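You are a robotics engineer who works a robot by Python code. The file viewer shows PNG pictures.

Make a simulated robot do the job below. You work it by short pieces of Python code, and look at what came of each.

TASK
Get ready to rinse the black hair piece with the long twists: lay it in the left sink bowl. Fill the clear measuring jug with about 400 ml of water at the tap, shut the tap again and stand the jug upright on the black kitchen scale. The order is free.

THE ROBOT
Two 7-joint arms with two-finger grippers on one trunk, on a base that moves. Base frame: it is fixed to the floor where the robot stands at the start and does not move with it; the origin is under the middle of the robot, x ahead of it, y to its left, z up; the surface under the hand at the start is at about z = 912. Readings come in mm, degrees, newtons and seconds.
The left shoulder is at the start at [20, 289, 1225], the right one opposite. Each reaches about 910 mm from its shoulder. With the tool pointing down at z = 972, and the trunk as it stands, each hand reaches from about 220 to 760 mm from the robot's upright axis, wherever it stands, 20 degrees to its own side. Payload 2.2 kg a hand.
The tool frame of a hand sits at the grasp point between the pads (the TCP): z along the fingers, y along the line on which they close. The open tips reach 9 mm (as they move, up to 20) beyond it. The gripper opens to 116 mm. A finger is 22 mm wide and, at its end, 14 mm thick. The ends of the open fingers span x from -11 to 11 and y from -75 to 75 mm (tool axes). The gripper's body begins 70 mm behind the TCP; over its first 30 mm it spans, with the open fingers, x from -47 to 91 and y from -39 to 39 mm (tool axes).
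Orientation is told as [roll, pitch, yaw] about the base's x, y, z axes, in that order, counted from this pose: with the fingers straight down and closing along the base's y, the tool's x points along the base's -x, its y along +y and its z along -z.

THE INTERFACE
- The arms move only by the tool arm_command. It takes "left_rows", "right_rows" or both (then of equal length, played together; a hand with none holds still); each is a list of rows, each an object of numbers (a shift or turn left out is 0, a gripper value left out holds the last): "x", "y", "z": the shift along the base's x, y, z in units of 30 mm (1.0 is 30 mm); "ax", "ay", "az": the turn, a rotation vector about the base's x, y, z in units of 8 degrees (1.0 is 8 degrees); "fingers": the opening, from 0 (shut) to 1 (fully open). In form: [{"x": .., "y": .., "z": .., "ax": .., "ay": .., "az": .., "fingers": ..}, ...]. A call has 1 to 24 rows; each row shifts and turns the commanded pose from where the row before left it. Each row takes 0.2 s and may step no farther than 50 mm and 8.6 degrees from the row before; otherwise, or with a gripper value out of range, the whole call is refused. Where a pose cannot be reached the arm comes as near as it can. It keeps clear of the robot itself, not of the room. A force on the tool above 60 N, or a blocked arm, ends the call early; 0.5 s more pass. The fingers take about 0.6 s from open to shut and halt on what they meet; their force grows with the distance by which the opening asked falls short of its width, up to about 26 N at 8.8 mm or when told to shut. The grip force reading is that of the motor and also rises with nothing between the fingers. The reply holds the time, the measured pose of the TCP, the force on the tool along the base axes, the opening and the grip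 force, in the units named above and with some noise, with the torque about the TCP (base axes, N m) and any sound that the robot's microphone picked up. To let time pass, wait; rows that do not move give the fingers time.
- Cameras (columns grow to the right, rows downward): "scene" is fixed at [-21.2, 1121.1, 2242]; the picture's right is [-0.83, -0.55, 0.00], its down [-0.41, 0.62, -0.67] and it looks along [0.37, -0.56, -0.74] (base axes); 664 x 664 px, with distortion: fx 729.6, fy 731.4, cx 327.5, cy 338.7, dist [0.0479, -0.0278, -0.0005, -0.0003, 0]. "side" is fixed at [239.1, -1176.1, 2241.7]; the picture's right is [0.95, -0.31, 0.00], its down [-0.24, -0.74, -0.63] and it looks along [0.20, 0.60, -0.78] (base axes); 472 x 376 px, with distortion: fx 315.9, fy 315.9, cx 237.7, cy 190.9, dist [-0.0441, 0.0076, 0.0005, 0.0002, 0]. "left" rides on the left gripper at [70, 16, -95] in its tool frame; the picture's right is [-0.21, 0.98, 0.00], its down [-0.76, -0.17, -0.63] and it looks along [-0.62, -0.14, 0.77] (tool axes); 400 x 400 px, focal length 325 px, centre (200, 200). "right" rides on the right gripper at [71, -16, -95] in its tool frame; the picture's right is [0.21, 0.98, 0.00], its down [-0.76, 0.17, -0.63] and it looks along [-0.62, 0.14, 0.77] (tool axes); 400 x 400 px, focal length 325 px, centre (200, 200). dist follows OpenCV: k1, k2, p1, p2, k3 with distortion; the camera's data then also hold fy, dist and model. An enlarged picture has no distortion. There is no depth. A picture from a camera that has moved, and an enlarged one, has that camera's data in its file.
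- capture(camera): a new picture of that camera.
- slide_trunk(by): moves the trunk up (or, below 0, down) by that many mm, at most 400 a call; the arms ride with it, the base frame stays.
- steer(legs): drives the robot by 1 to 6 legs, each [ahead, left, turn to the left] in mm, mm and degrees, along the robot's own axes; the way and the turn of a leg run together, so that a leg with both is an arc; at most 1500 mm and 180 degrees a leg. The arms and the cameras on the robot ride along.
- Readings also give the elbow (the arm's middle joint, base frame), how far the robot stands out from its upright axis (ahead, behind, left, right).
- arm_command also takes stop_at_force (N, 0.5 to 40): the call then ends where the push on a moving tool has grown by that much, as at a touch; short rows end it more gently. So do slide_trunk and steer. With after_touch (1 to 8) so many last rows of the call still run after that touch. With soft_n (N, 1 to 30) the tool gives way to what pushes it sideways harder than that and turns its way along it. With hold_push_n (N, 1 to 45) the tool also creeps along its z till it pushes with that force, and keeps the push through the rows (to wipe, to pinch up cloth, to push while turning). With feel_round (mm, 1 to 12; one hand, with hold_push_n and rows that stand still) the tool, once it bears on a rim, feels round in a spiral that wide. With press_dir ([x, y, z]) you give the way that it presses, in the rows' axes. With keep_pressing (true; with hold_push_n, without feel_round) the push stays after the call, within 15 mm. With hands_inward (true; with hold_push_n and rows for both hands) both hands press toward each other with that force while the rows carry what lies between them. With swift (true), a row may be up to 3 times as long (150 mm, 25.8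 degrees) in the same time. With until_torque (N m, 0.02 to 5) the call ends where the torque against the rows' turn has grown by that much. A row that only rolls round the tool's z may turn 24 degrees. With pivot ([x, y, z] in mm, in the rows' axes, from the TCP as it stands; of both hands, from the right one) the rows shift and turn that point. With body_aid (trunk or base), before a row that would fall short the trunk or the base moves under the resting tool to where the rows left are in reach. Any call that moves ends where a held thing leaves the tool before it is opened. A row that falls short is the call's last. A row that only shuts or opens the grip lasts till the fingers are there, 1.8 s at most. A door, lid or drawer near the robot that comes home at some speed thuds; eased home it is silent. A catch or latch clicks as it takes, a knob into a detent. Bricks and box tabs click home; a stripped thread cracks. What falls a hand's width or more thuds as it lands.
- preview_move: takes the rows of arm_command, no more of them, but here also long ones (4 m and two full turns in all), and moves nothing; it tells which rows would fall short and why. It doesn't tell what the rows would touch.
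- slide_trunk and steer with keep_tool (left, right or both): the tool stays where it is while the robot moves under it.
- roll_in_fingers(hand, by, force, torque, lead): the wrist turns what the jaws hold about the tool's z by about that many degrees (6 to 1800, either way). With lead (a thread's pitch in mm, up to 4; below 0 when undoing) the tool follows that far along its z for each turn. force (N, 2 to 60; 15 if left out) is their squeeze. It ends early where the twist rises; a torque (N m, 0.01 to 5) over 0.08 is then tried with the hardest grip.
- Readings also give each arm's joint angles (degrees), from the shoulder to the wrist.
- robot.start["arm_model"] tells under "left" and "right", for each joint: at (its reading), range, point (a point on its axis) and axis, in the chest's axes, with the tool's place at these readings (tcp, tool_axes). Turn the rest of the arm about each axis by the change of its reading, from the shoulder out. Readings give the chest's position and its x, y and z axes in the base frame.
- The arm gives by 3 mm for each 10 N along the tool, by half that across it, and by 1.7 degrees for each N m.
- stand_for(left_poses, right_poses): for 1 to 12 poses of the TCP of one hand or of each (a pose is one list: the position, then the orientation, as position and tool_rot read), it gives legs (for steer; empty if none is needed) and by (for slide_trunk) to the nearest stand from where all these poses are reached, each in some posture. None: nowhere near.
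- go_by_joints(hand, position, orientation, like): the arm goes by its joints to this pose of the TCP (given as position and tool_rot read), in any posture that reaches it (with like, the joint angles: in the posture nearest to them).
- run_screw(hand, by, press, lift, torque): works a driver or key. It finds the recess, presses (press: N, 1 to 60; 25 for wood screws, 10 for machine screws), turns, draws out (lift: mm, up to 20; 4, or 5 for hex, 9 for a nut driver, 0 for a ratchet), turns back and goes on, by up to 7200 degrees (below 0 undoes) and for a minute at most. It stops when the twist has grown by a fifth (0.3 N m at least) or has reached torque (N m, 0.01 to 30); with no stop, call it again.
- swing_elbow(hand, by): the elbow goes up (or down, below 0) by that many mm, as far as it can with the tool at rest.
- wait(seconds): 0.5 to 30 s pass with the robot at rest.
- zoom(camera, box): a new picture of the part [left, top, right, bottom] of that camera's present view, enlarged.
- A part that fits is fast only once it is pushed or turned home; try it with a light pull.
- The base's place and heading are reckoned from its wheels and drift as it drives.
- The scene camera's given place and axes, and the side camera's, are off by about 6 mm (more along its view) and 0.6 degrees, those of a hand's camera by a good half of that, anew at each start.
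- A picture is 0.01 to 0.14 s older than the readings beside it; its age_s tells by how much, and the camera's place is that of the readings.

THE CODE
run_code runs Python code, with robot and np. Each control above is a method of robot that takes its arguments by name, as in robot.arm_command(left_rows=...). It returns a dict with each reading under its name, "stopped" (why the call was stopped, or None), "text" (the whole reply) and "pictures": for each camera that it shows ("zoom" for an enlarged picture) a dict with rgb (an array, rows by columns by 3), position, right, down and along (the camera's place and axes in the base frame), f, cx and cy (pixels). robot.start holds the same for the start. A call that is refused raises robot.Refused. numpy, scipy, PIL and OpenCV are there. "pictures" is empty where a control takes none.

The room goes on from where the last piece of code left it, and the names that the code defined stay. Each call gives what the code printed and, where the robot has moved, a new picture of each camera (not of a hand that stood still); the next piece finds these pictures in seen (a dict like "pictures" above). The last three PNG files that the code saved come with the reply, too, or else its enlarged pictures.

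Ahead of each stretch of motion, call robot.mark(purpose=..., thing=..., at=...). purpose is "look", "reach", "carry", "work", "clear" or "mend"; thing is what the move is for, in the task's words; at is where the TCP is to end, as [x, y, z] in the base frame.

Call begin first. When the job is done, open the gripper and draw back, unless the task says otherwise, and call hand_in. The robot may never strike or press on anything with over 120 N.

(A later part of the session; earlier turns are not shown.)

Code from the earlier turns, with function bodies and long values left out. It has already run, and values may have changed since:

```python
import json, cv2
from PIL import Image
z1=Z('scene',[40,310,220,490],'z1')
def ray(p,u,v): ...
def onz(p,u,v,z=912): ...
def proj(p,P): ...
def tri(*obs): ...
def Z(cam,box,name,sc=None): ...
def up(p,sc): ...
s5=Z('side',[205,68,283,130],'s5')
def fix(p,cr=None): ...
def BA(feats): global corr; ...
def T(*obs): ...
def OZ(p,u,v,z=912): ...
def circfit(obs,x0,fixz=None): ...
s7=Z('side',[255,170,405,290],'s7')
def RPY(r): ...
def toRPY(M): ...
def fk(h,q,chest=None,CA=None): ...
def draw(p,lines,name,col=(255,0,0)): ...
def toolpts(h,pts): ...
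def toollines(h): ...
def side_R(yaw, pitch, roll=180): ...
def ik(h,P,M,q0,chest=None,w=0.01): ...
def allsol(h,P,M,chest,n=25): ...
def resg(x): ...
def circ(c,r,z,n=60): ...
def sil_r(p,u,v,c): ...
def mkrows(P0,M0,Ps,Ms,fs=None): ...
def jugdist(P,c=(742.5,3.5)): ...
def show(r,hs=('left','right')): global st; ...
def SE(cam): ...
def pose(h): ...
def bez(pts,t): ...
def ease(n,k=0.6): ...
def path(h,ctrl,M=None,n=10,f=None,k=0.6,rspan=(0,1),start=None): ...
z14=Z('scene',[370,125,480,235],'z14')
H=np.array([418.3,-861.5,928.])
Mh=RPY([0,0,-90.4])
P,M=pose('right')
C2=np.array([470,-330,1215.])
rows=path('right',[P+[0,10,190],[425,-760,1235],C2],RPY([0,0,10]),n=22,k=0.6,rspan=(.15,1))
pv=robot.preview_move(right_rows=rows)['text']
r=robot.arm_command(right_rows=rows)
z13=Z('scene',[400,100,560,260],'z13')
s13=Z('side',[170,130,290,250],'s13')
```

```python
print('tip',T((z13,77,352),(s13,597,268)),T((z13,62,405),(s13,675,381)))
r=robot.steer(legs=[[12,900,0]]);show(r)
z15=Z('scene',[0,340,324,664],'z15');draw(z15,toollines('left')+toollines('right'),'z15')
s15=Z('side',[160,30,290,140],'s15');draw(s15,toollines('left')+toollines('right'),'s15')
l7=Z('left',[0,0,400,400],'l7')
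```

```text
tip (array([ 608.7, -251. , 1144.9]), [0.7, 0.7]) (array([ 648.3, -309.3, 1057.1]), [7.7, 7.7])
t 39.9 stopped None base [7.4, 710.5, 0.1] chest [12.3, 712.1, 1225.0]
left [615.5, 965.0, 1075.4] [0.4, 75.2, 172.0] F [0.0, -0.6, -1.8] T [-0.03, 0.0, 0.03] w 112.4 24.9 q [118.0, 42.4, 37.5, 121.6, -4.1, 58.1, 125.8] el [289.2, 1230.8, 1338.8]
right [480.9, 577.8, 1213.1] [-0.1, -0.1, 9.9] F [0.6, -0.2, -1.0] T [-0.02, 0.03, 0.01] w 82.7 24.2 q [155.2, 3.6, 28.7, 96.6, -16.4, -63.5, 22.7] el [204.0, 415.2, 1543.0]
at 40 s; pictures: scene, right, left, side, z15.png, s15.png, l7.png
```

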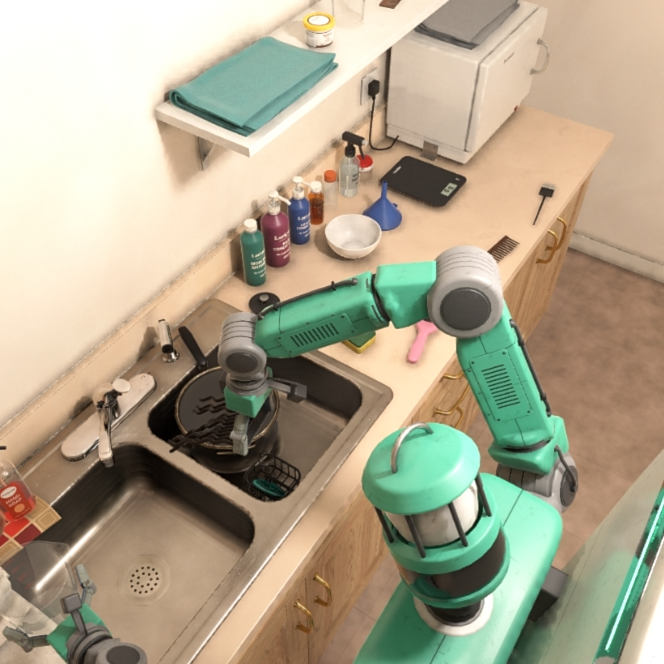

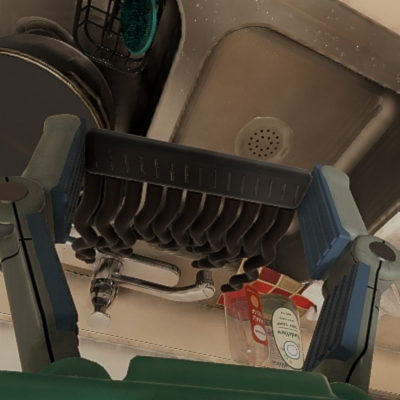

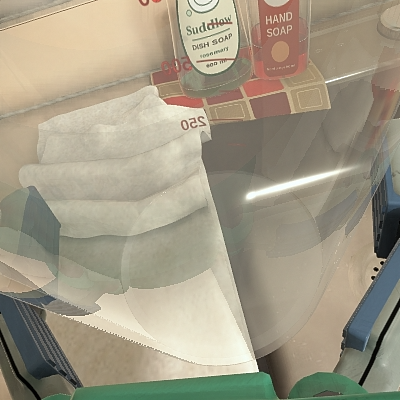

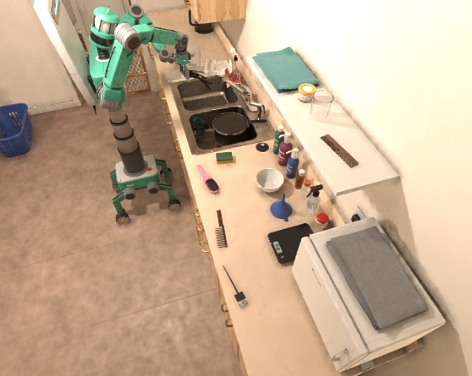

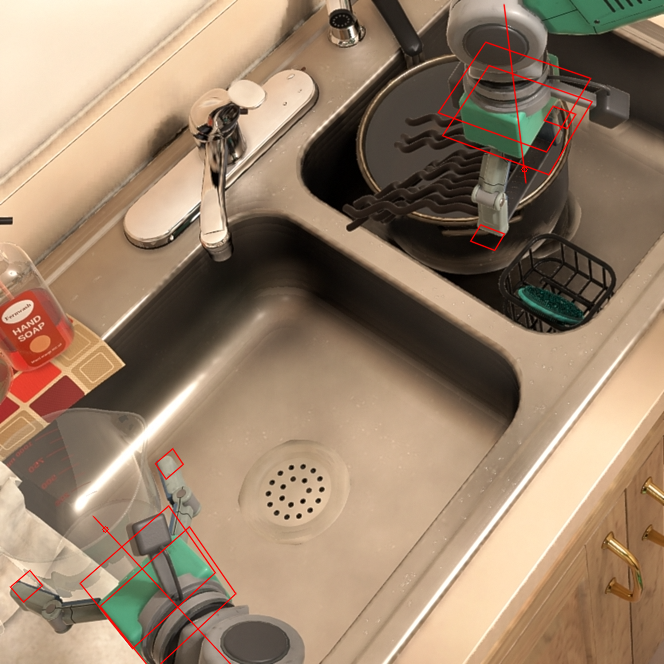

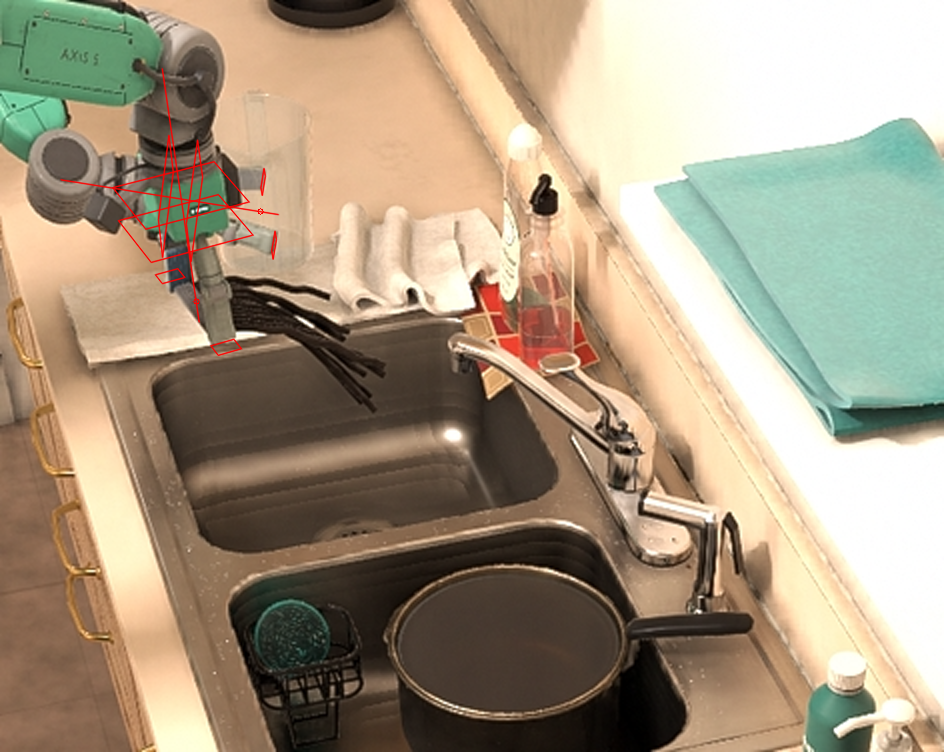

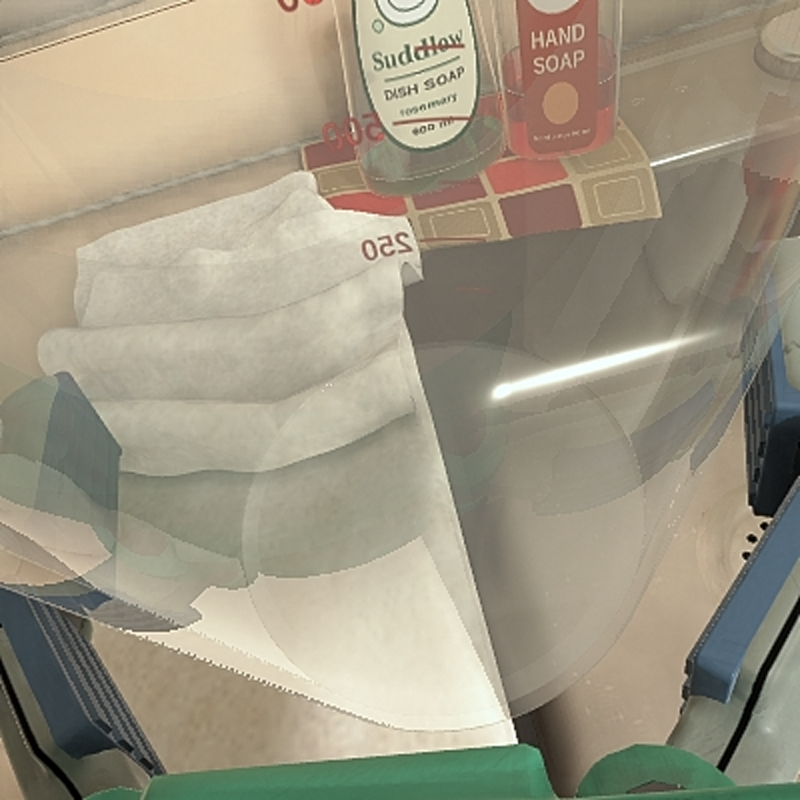

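```python
r6=Z('right',[70,220,230,380],'r6')
r7=Z('right',[170,0,400,230],'r7')
z16=Z('scene',[80,365,150,435],'z16')
rp=SE('right')
print('drain',T((rp,264,141),(z15,298,491)))
print('lever',T((rp,99,320),(z1,299,276)),T((rp,99,320),(z1,299,276),(s5,398,175)))
print('mat corner',T((l7,661,217),(z15,125,364),(s5,270,243)))
print('bowl rim',[OZ(z15,*q,914) for q in [(265,215),(400,290),(510,365),(515,420),(420,550),(340,660),(150,290)]])
```

```text
drain (array([653.1, 785.1, 752.9]), [2.4, 2.4])
lever (array([ 831.3,  582.1, 1074.4]), [0.6, 0.6]) (array([ 826.7,  583.7, 1079.4]), [3.0, 1.2, 2.0])
mat corner (array([819.5, 813.8, 899. ]), [1.6, 1.4, 0.2])
bowl rim [array([817.8, 616.4, 914. ]), array([641.1, 607.9, 914. ]), array([497.6, 613.3, 914. ]), array([458.7, 656.5, 914. ]), array([454.1, 802.4, 914. ]), array([450.3, 913. , 914. ]), array([851.9, 746.5, 914. ])]
at 40 s; pictures: r6.png, r7.png, z16.png
```

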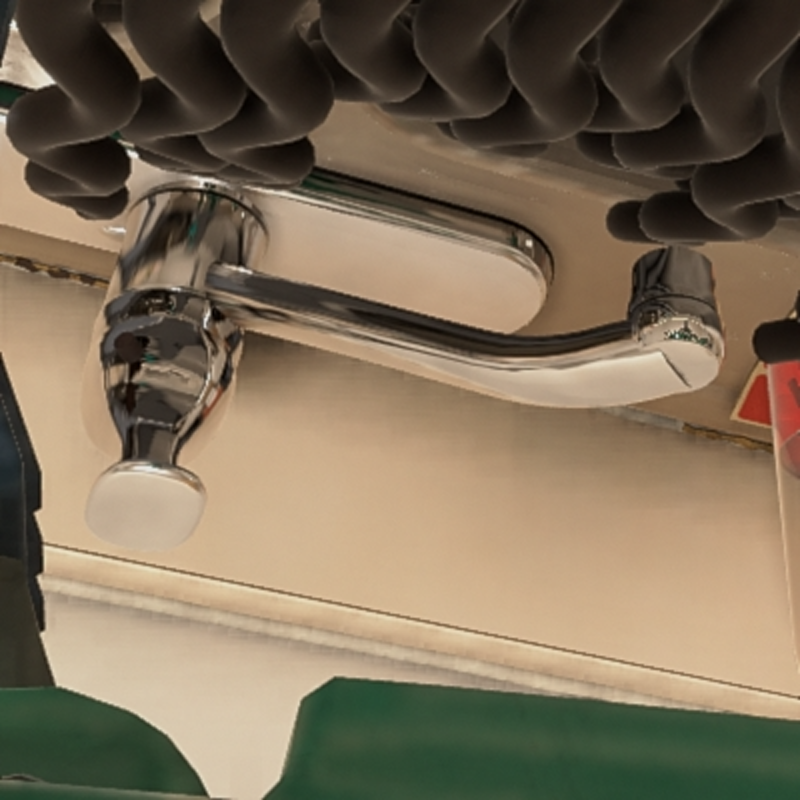

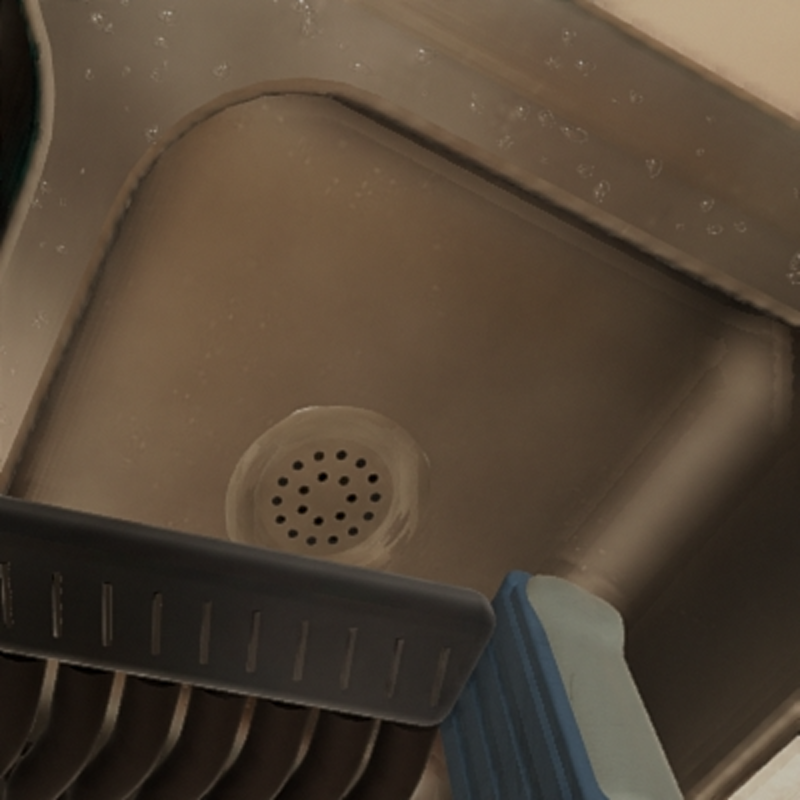

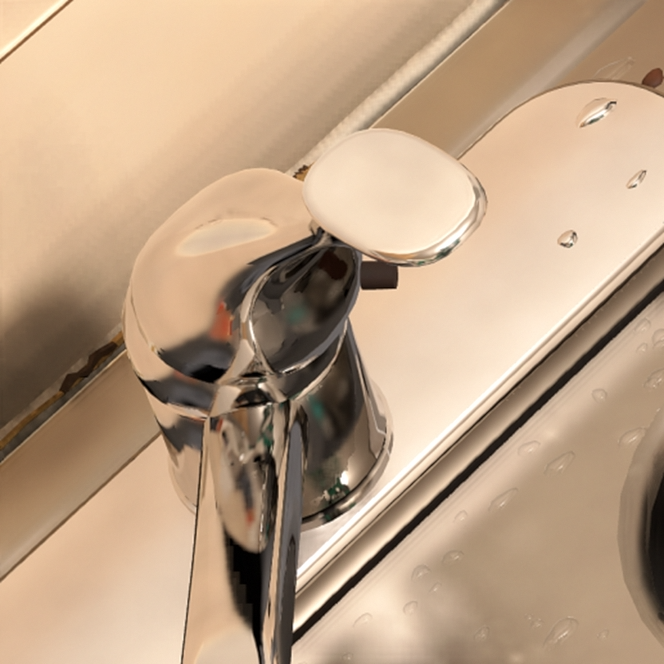

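```python
P,M=pose('right')
D=np.array([580,750,800.])
rows=path('right',[[500,740,1215],[610,765,1100],[605,755,900],D],RPY([0,0,15]),n=20,k=0.6,rspan=(0,.6))
pv=robot.preview_move(right_rows=rows+[{'z':-1.3}])['text'];print(pv,max(30*np.linalg.norm([a['x'],a['y'],a['z']]) for a in rows))
print(P+30*np.cumsum([[a['x'],a['y'],a['z']] for a in rows],0)[::2])
if pv.startswith('every'):
    robot.mark(purpose='carry',thing='black hair piece with the long twists',at=[578,750,772])
    r=robot.arm_command(right_rows=rows);show(r,['right'])
    z15=Z('scene',[0,340,324,664],'z15');r7=Z('right',[0,0,400,400],'r7');s15=Z('side',[160,50,270,140],'s15')
```

```text
every row is in reach 36.717645588945054
[[ 483.1  593.1 1212.9]
 [ 492.6  633.1 1207.4]
 [ 510.6  675.5 1189.4]
 [ 535.   711.2 1153.6]
 [ 560.3  735.7 1099.6]
 [ 580.3  749.  1032.2]
 [ 591.   753.8  960.5]
 [ 592.5  753.7  894.9]
 [ 588.2  752.1  843.5]
 [ 582.4  750.5  810.1]]
t 45.3 stopped None base [7.4, 710.8, 0.1] chest [12.2, 712.2, 1222.8]
right [581.6, 751.4, 800.7] [0.0, -0.1, 14.9] F [0.3, 0.6, -0.6] T [0.01, 0.04, -0.01] w 82.7 24.7 q [89.6, -20.3, 28.7, 43.4, -37.5, -52.2, 30.1] el [362.4, 562.9, 1197.5]
{"right joints allow a turn about the tool's z of": [140.0, -210.0]}
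at 45 s; pictures: scene, right, side, z15.png, r7.png, s15.png
```

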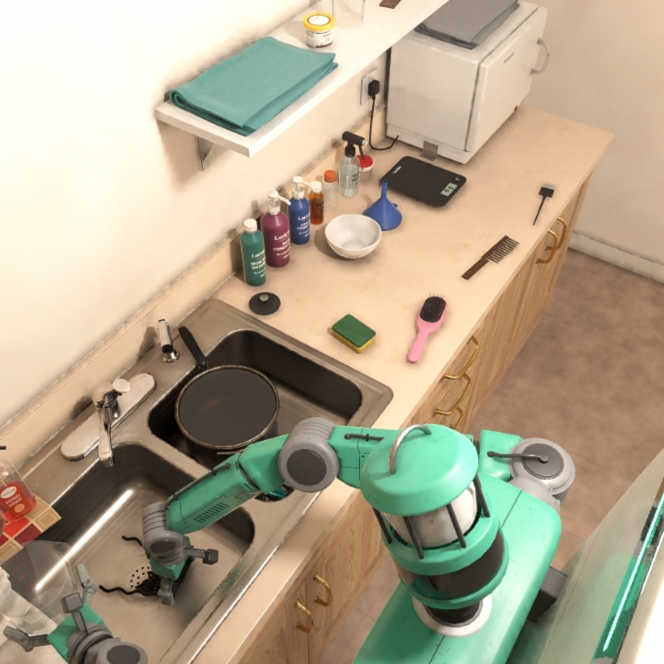

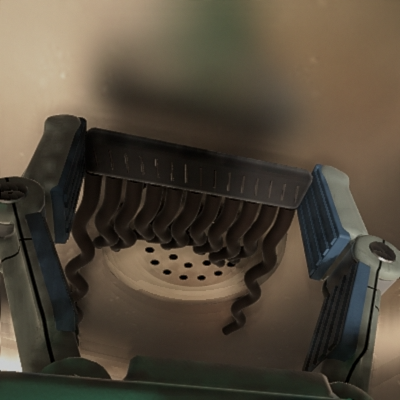

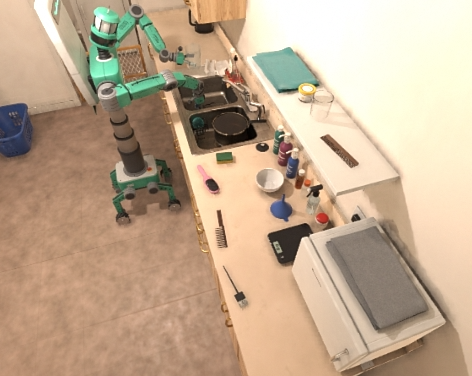

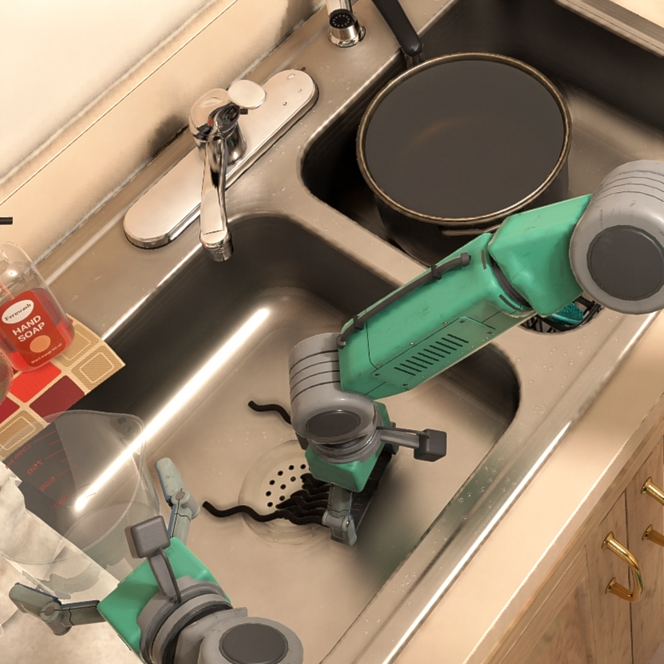

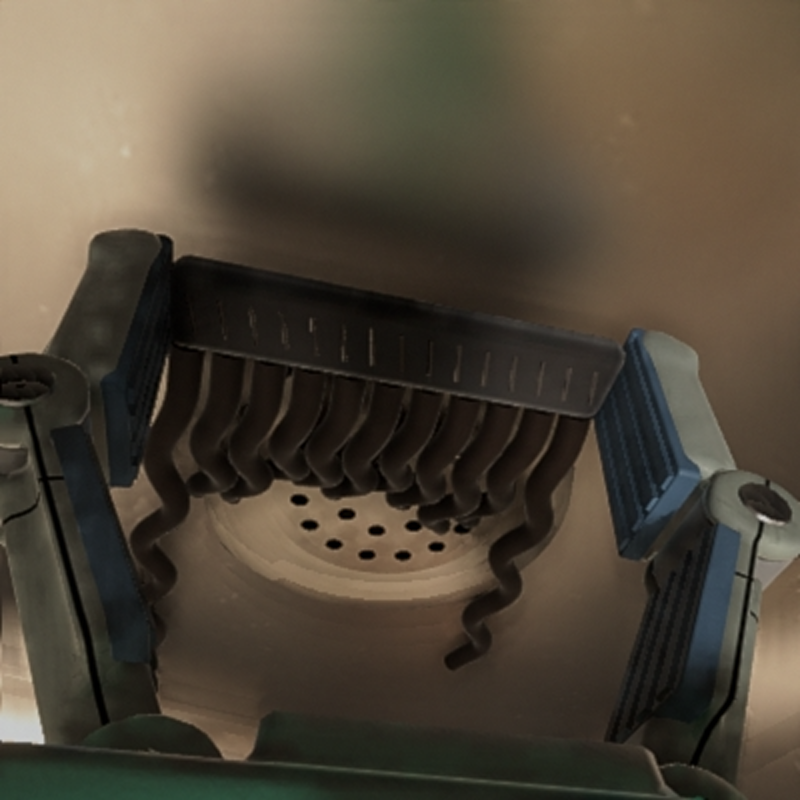

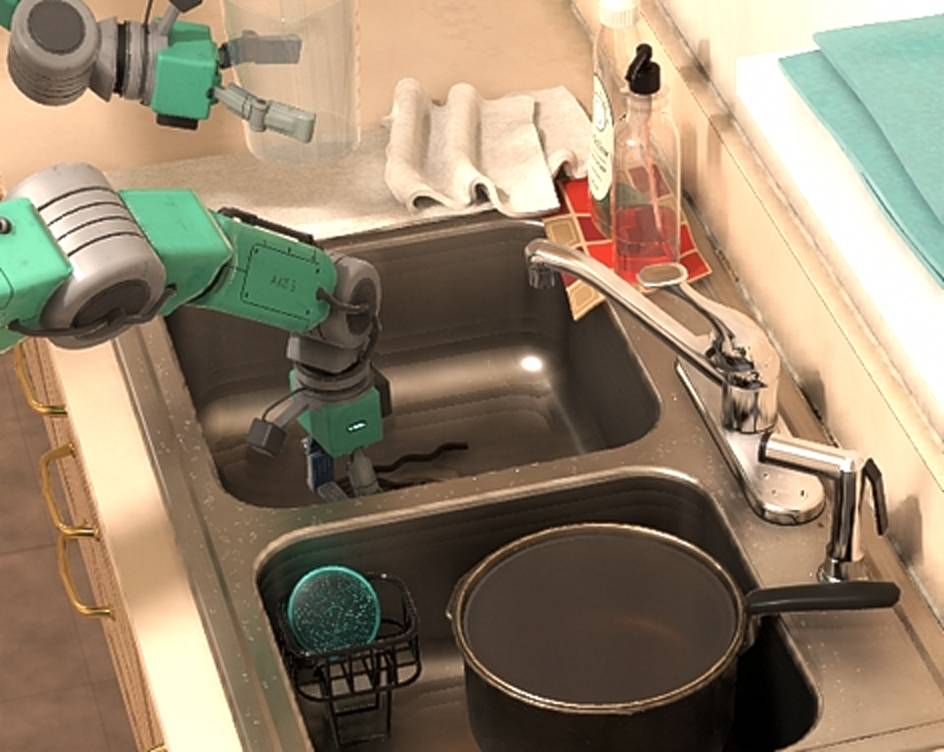

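```python
ring1=[(rp,170+u*230/800,v*230/800) for u,v in [(319,456),(341,454),(361,463),(373,478),(376,497),(369,517),(353,531),(333,540),(311,541),(292,533),(280,519),(276,501),(283,481),(298,465)]]
ring2=[(r7,*q) for q in [(299,499),(310,525),(334,544),(367,555),(403,555),(437,546),(464,528)]]
print(circfit(ring1+ring2,[653,785,20,750]))
print('strand tip',T((r7,450,663),(z15,205,505),(s15,466,445)))
z17=Z('scene',[90,510,220,640],'z17')
```

```text
(array([653.5, 785.6,  27.3, 756.8]), array([-0.1,  0.3, -0.3, -0.5, -0.5, -0.1, -0.8, -0.4,  0.1,  0.1,  0.3,  0.7,  0.4,  0.3, -0.9, -0.7, -0.3,  0.2,  0.2,  0.7,  1.3]))
strand tip (array([720.3, 849.2, 762.6]), [1.7, 0.7, 1.3])
at 45 s; pictures: z17.png
```

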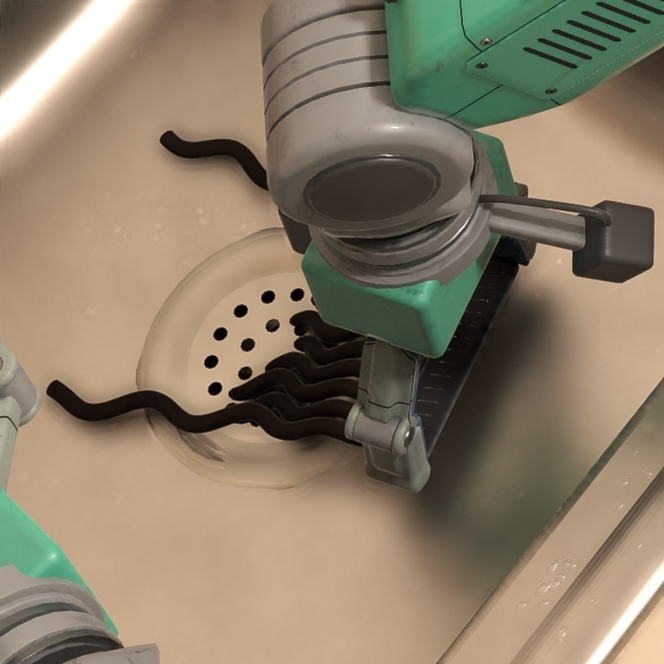

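```python
def bright(p,name,g=0.55):
    Image.fromarray((255*(p['rgb']/255.)**g).astype(np.uint8)).save(name+'.png')
r8=Z('right',[70,130,300,360],'r8');bright(r8,'r8')
z18=Z('scene',[115,545,185,615],'z18');bright(z18,'z18')
l8=Z('left',[280,200,400,320],'l8');bright(l8,'l8')
print([OZ(r7,*q,758) for q in [(192,490),(235,498),(335,492),(400,503),(440,525),(470,525)]])
print([OZ(z17,*q,758) for q in [(291,320),(294,344),(265,369),(230,395),(227,406)]])
```

```text
[array([674.3, 731. , 758. ]), array([671.8, 743.7, 758. ]), array([655.4, 769.9, 758. ]), array([650.8, 789.7, 758. ]), array([654.3, 805.8, 758. ]), array([649.9, 814.4, 758. ])]
[array([661.7, 773.3, 758. ]), array([653.6, 780.4, 758. ]), array([656.2, 794.9, 758. ]), array([660.6, 810.9, 758. ]), array([658.4, 815. , 758. ])]
at 45 s; pictures: r8.png, z18.png, l8.png
```

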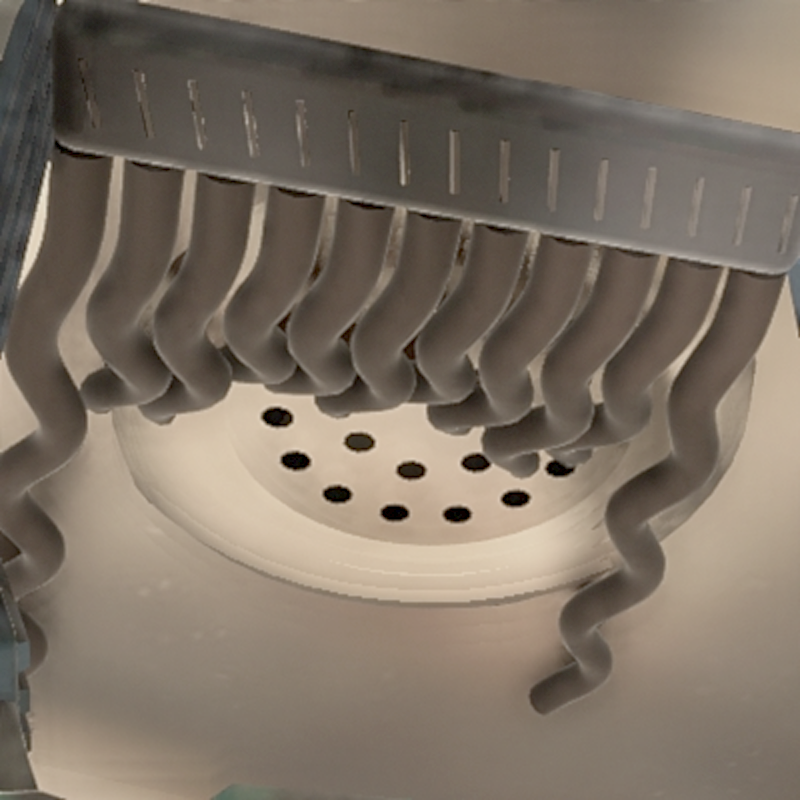

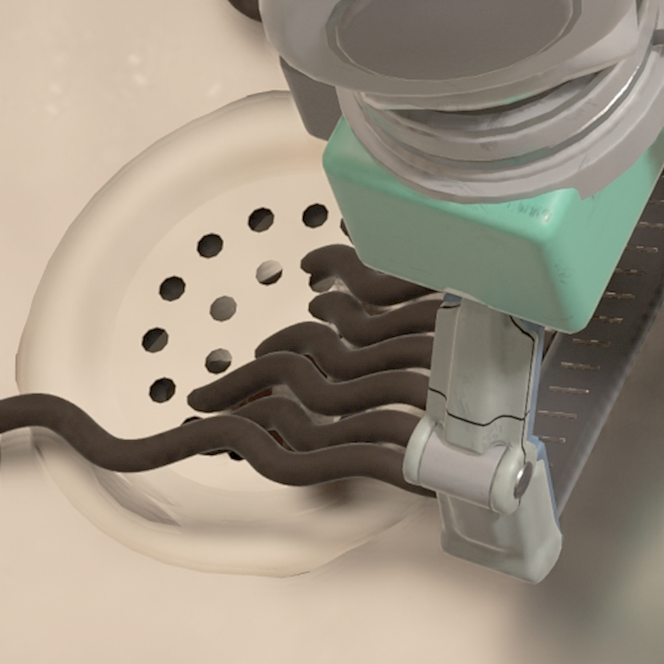

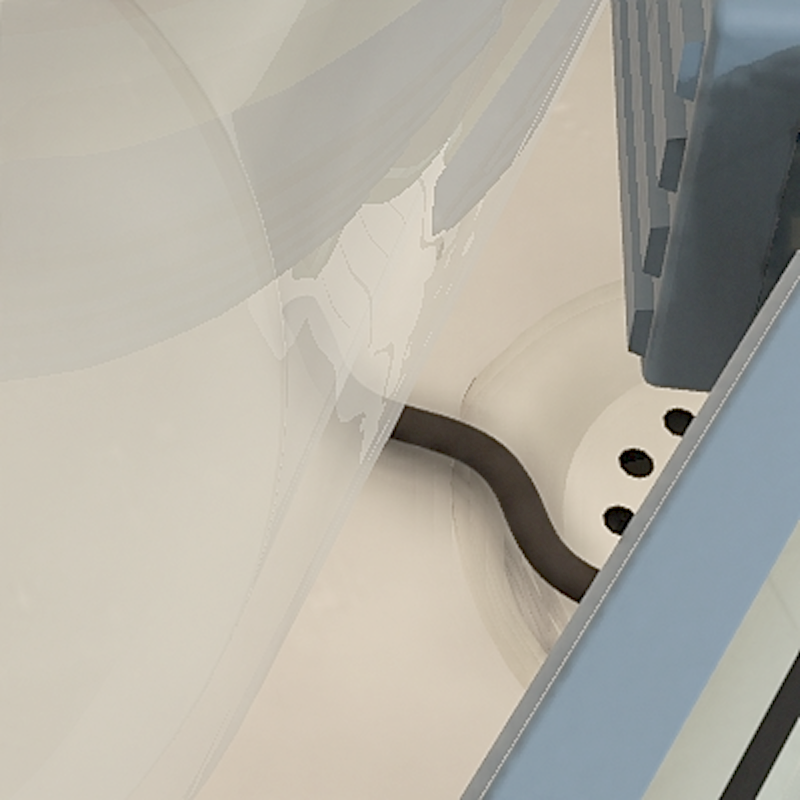

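```python
P,M=pose('right')
U=np.array([635,772,925.])
rows=path('right',[P+[0,0,100],U],RPY([0,-20,25]),n=12,k=0.5,rspan=(0.1,1))
pv=robot.preview_move(right_rows=rows)['text'];print(pv)
if pv.startswith('every'):
    robot.mark(purpose='mend',thing='black hair piece with the long twists',at=U.tolist())
    r=robot.arm_command(right_rows=rows);show(r,['right'])
    z17=Z('scene',[40,460,220,640],'z17');r7=Z('right',[0,0,400,400],'r7');s15=Z('side',[160,50,270,140],'s15')
```

```text
every row is in reach
t 47.6 stopped stopped in row 10 (right hand): the held thing left the tool; the commanded pose is now the measured one base [7.1, 710.7, 0.1] chest [12.9, 713.0, 1225.9]
right [617.9, 764.1, 913.6] [0.4, -16.6, 23.4] F [0.6, -1.2, 0.3] T [0.01, 0.02, -0.01] w 22.3 0.0 q [108.6, -17.1, 31.1, 63.7, -43.5, -35.5, 33.0] el [362.8, 546.7, 1310.0]
{"right joints allow a turn about the tool's z of": [50.0, -210.0], 'stopped in row 10 (right hand)': 'the held thing left the tool; the commanded pose is now the measured one'}
at 49 s; pictures: scene, right, side, z17.png, r7.png, s15.png
```

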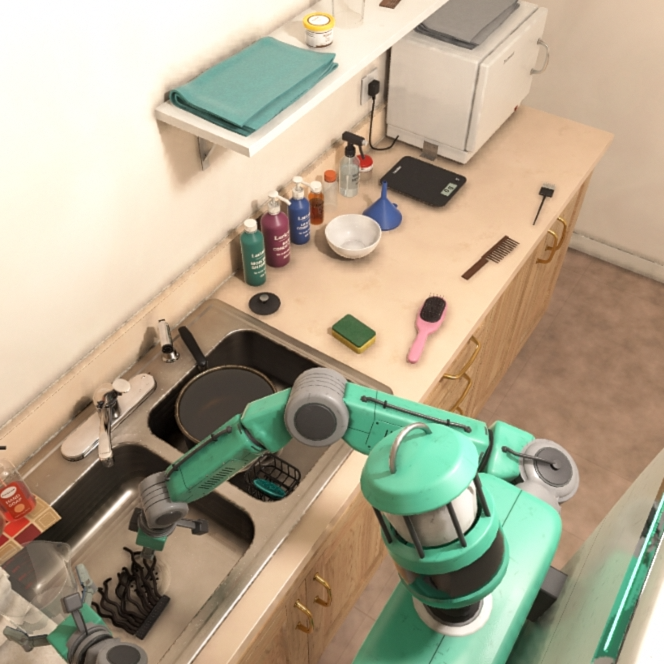

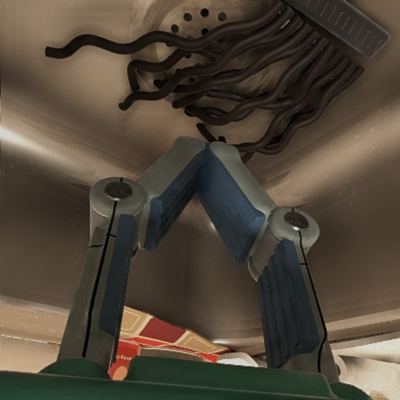

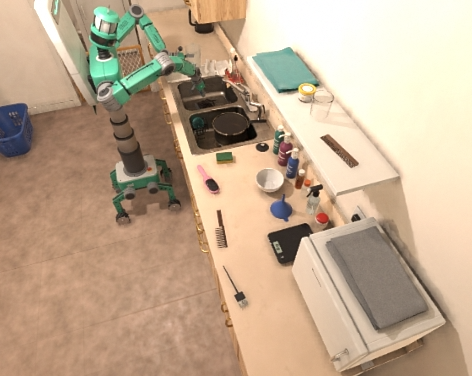

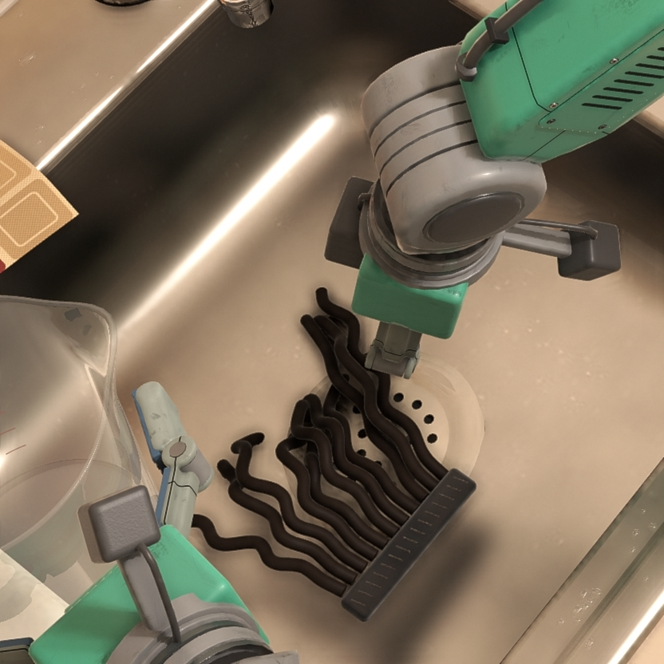

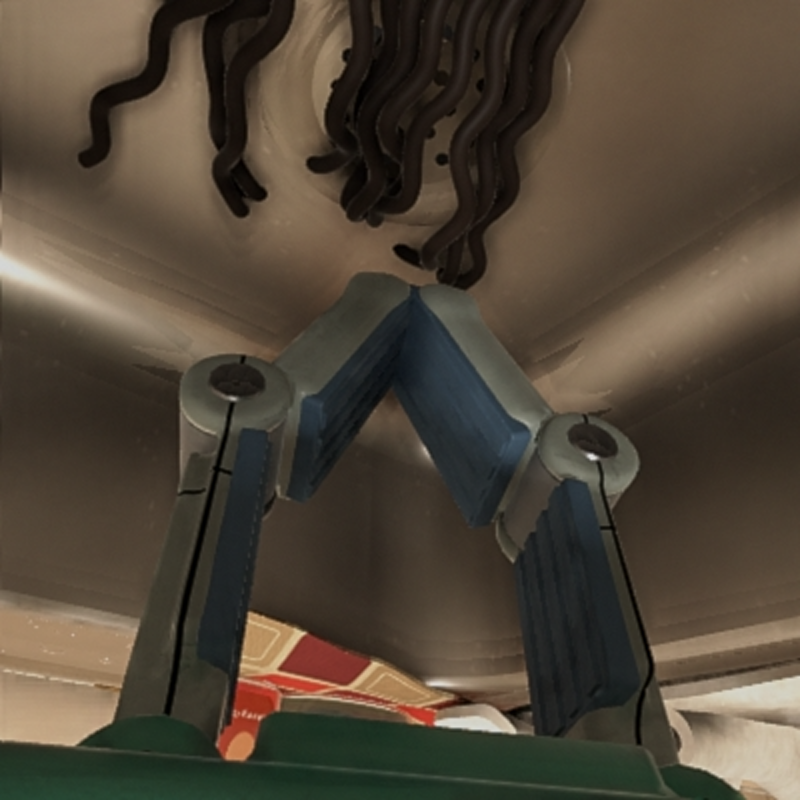

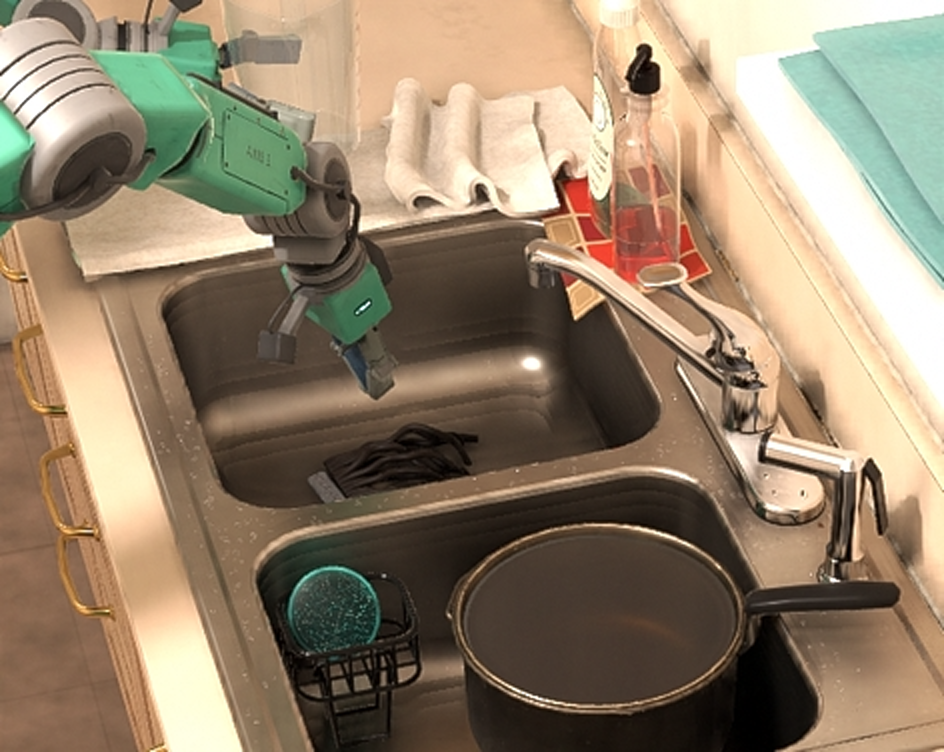

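```python
print(r['text'])
z17=Z('scene',[70,520,200,650],'z17');bright(z17,'z17',0.7)
r7=Z('right',[0,0,400,400],'r7');bright(r7,'r7',0.6)
s15=Z('side',[175,72,253,134],'s15');bright(s15,'s15',0.6)
```

```text
clock: 47.6
left_position: [615.2, 967.4, 1073.6]
left_tool_rot: [0.9, 75.2, 172.6]
left_ft_force: [0.0, -0.2, -1.4]
left_ft_torque: [0.0, 0.03, -0.01]
left_grip_width: 112.4
left_gripper_force: 25.4
left_joint angles: [117.9, 42.5, 37.5, 121.8, -4.3, 58.3, 125.8]
left_elbow: [287.7, 1232.5, 1336.4]
right_position: [617.9, 764.1, 913.6]
right_tool_rot: [0.4, -16.6, 23.4]
right_ft_force: [0.6, -1.2, 0.3]
right_ft_torque: [0.01, 0.02, -0.01]
right_grip_width: 22.3
right_gripper_force: 0.0
right_joint angles: [108.6, -17.1, 31.1, 63.7, -43.5, -35.5, 33.0]
right_elbow: [362.8, 546.7, 1310.0]
right joints allow a turn about the tool's z of: [50.0, -210.0]
trunk travel left (down, up): [-370.0, 120.0]
robot x, y, heading: [7.1, 710.7, 0.1]
stands out: [638.0, 278.0, 605.0, 357.0]
chest position: [12.9, 713.0, 1225.9]
chest axes: [[1.0, -0.0012, -0.0052], [0.0012, 1.0, -0.0028], [0.0052, 0.0028, 1.0]]
stopped in row 10 (right hand): the held thing left the tool; the commanded pose is now the measured one
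at 54 s; pictures: z17.png, r7.png, s15.png
```

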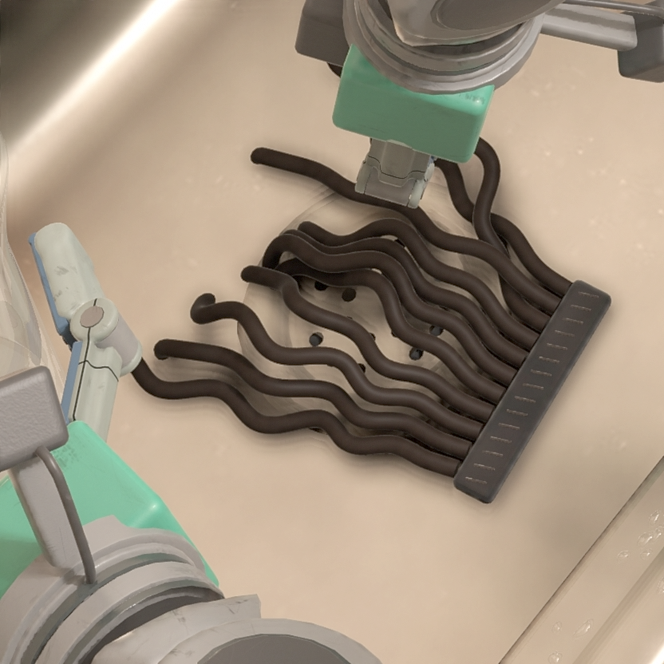

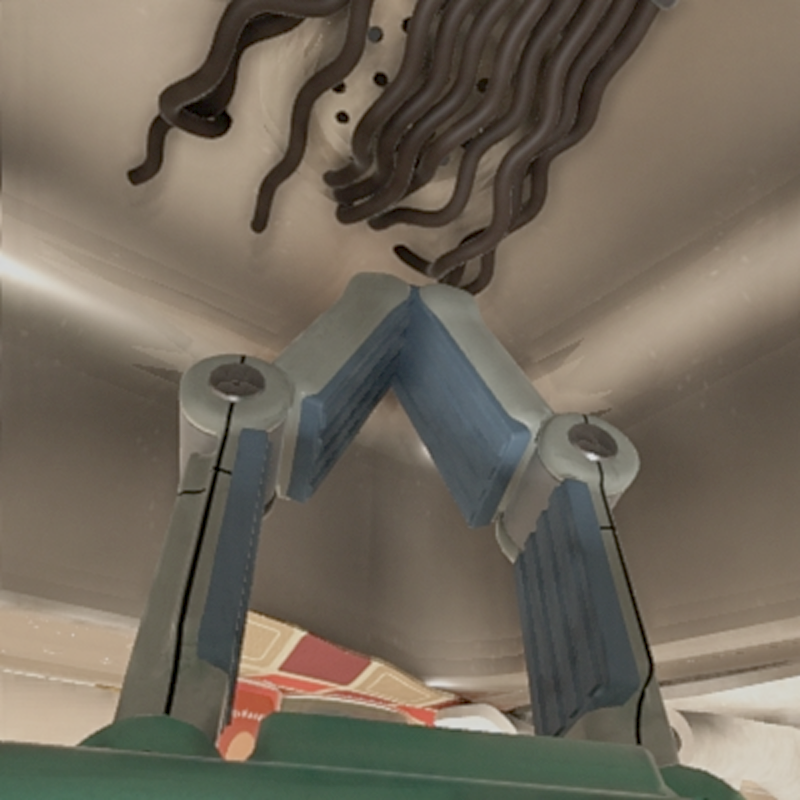

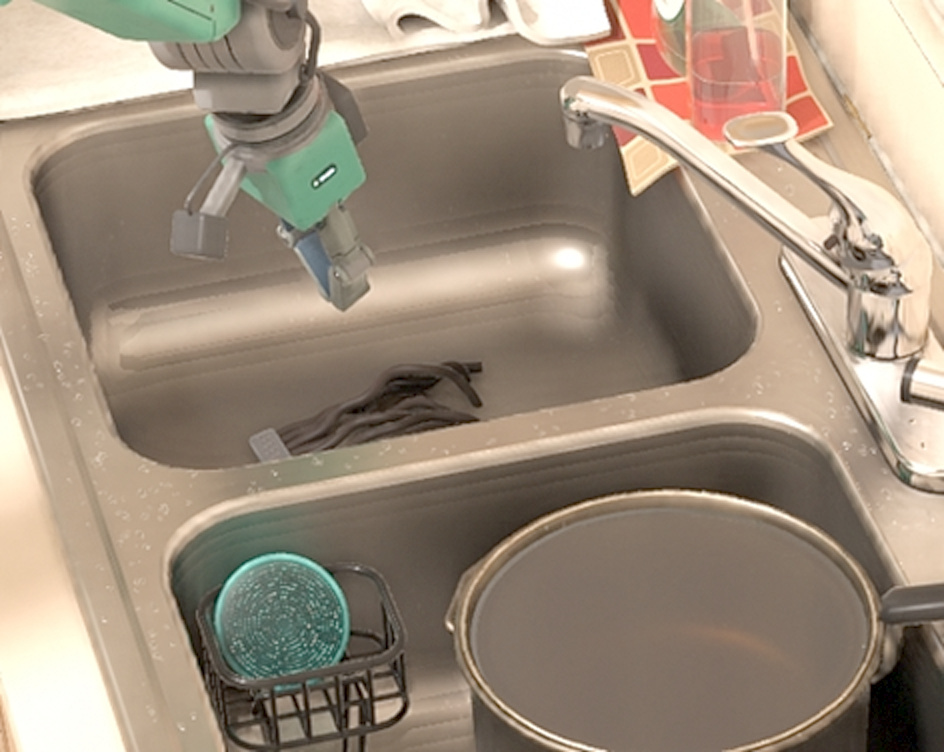

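```python
ims=[]
for i in range(6):
    p=Z('scene',[70,510,210,650],'tmp');ims.append(cv2.resize(p['rgb'],(440,440),interpolation=cv2.INTER_AREA))
    if i<5: r=robot.wait(seconds=1.0);print(r['clock'],r['left_mean force'],r['right_mean force'])
import os;os.remove('tmp.png')
Image.fromarray(np.vstack([np.hstack(ims[:3]),np.hstack(ims[3:])])).save('seq.png');show(r)
```

```text
59.1 [-0.08, -0.33, -1.52] [0.06, 0.02, -0.36]
60.6 [-0.19, 0.05, -1.58] [-0.01, -0.12, -0.06]
62.0 [0.01, -0.12, -1.53] [0.01, 0.0, -0.01]
63.4 [0.15, -0.06, -1.37] [0.14, -0.3, 0.33]
64.8 [-0.01, 0.04, -1.64] [-0.1, 0.13, 0.14]
t 64.8 stopped None base [7.4, 710.8, 0.1] chest [12.9, 713.1, 1225.9]
left [615.2, 967.6, 1073.8] [0.9, 75.2, 172.6] F [1.2, 0.4, -1.7] T [0.0, 0.0, -0.01] w 112.2 25.0 q [118.0, 42.5, 37.5, 121.8, -4.2, 58.2, 125.8] el [286.6, 1233.9, 1337.3]
right [618.0, 764.2, 913.8] [0.3, -16.4, 23.2] F [0.6, 0.6, -0.8] T [-0.01, 0.01, 0.0] w 0.2 20.8 q [108.5, -17.0, 31.1, 63.6, -43.4, -35.6, 32.9] el [362.8, 546.7, 1310.0]
{'left_mean force': [-0.01, 0.04, -1.64], 'right_mean force': [-0.1, 0.13, 0.14]}
at 65 s; pictures: scene, side, seq.png
```

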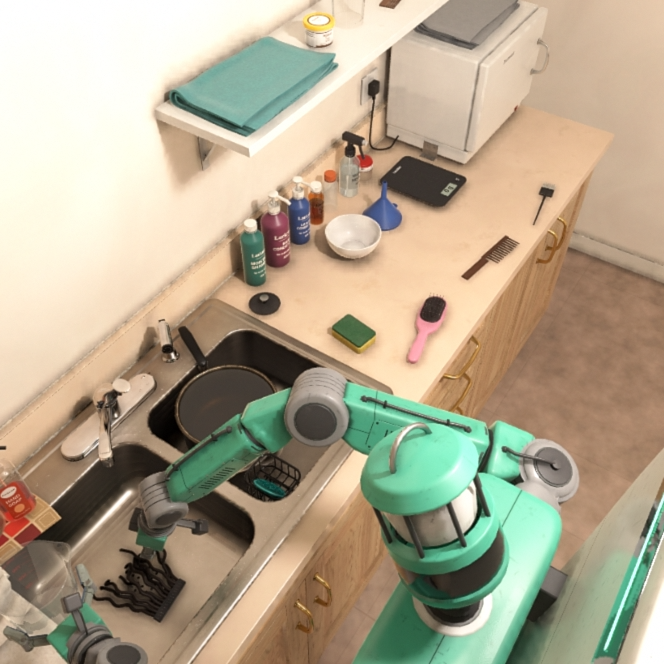

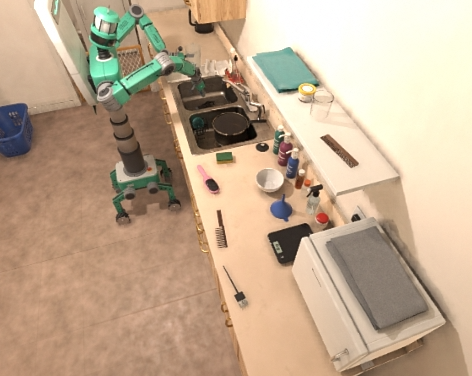

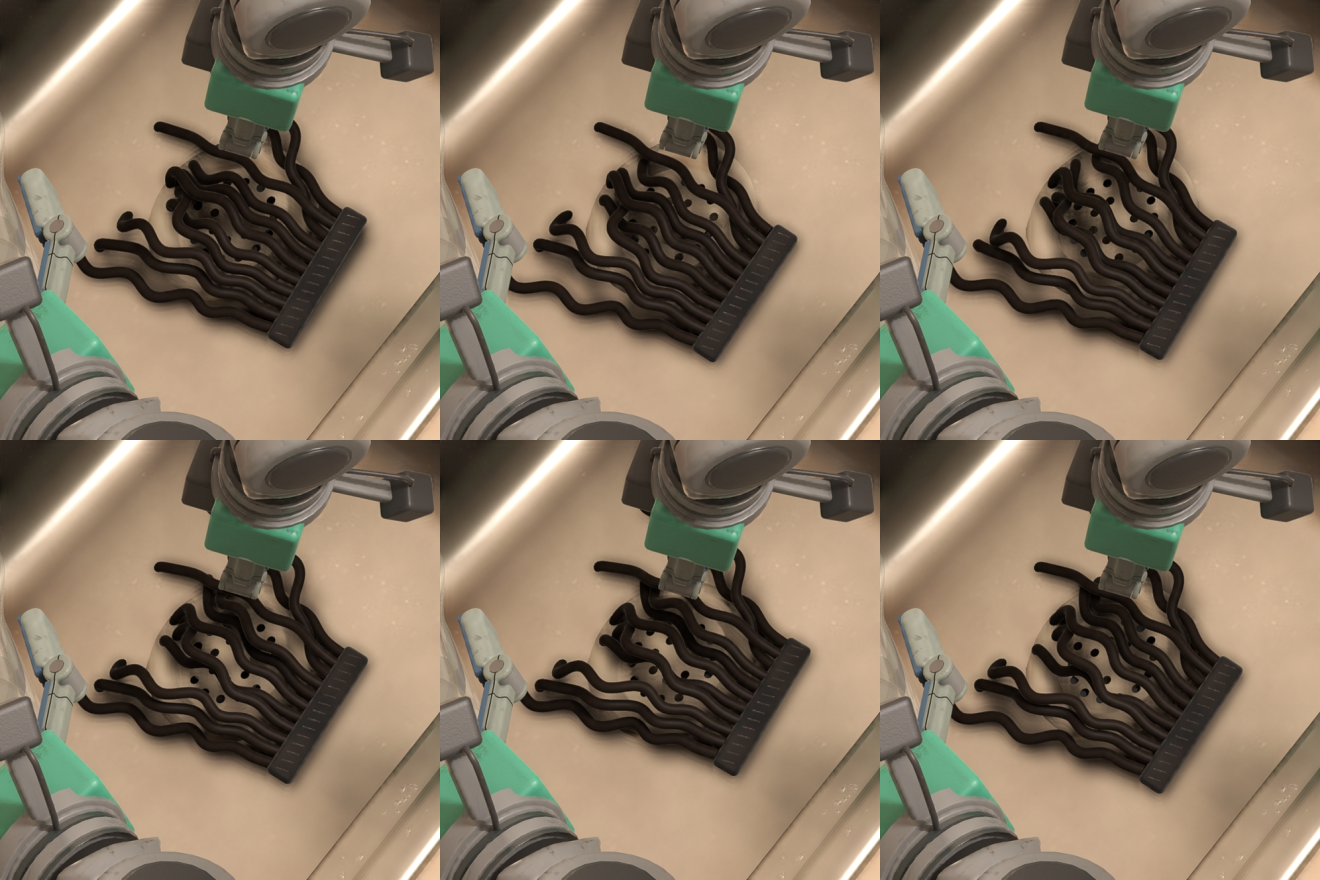

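```python
import time
r8=Z('right',[50,0,270,220],'r8');bright(r8,'r8')
z18=Z('scene',[85,535,185,635],'z18');bright(z18,'z18')
s16=Z('side',[185,80,235,120],'s16');bright(s16,'s16')
```

```text
at 70 s; pictures: r8.png, z18.png, s16.png
```

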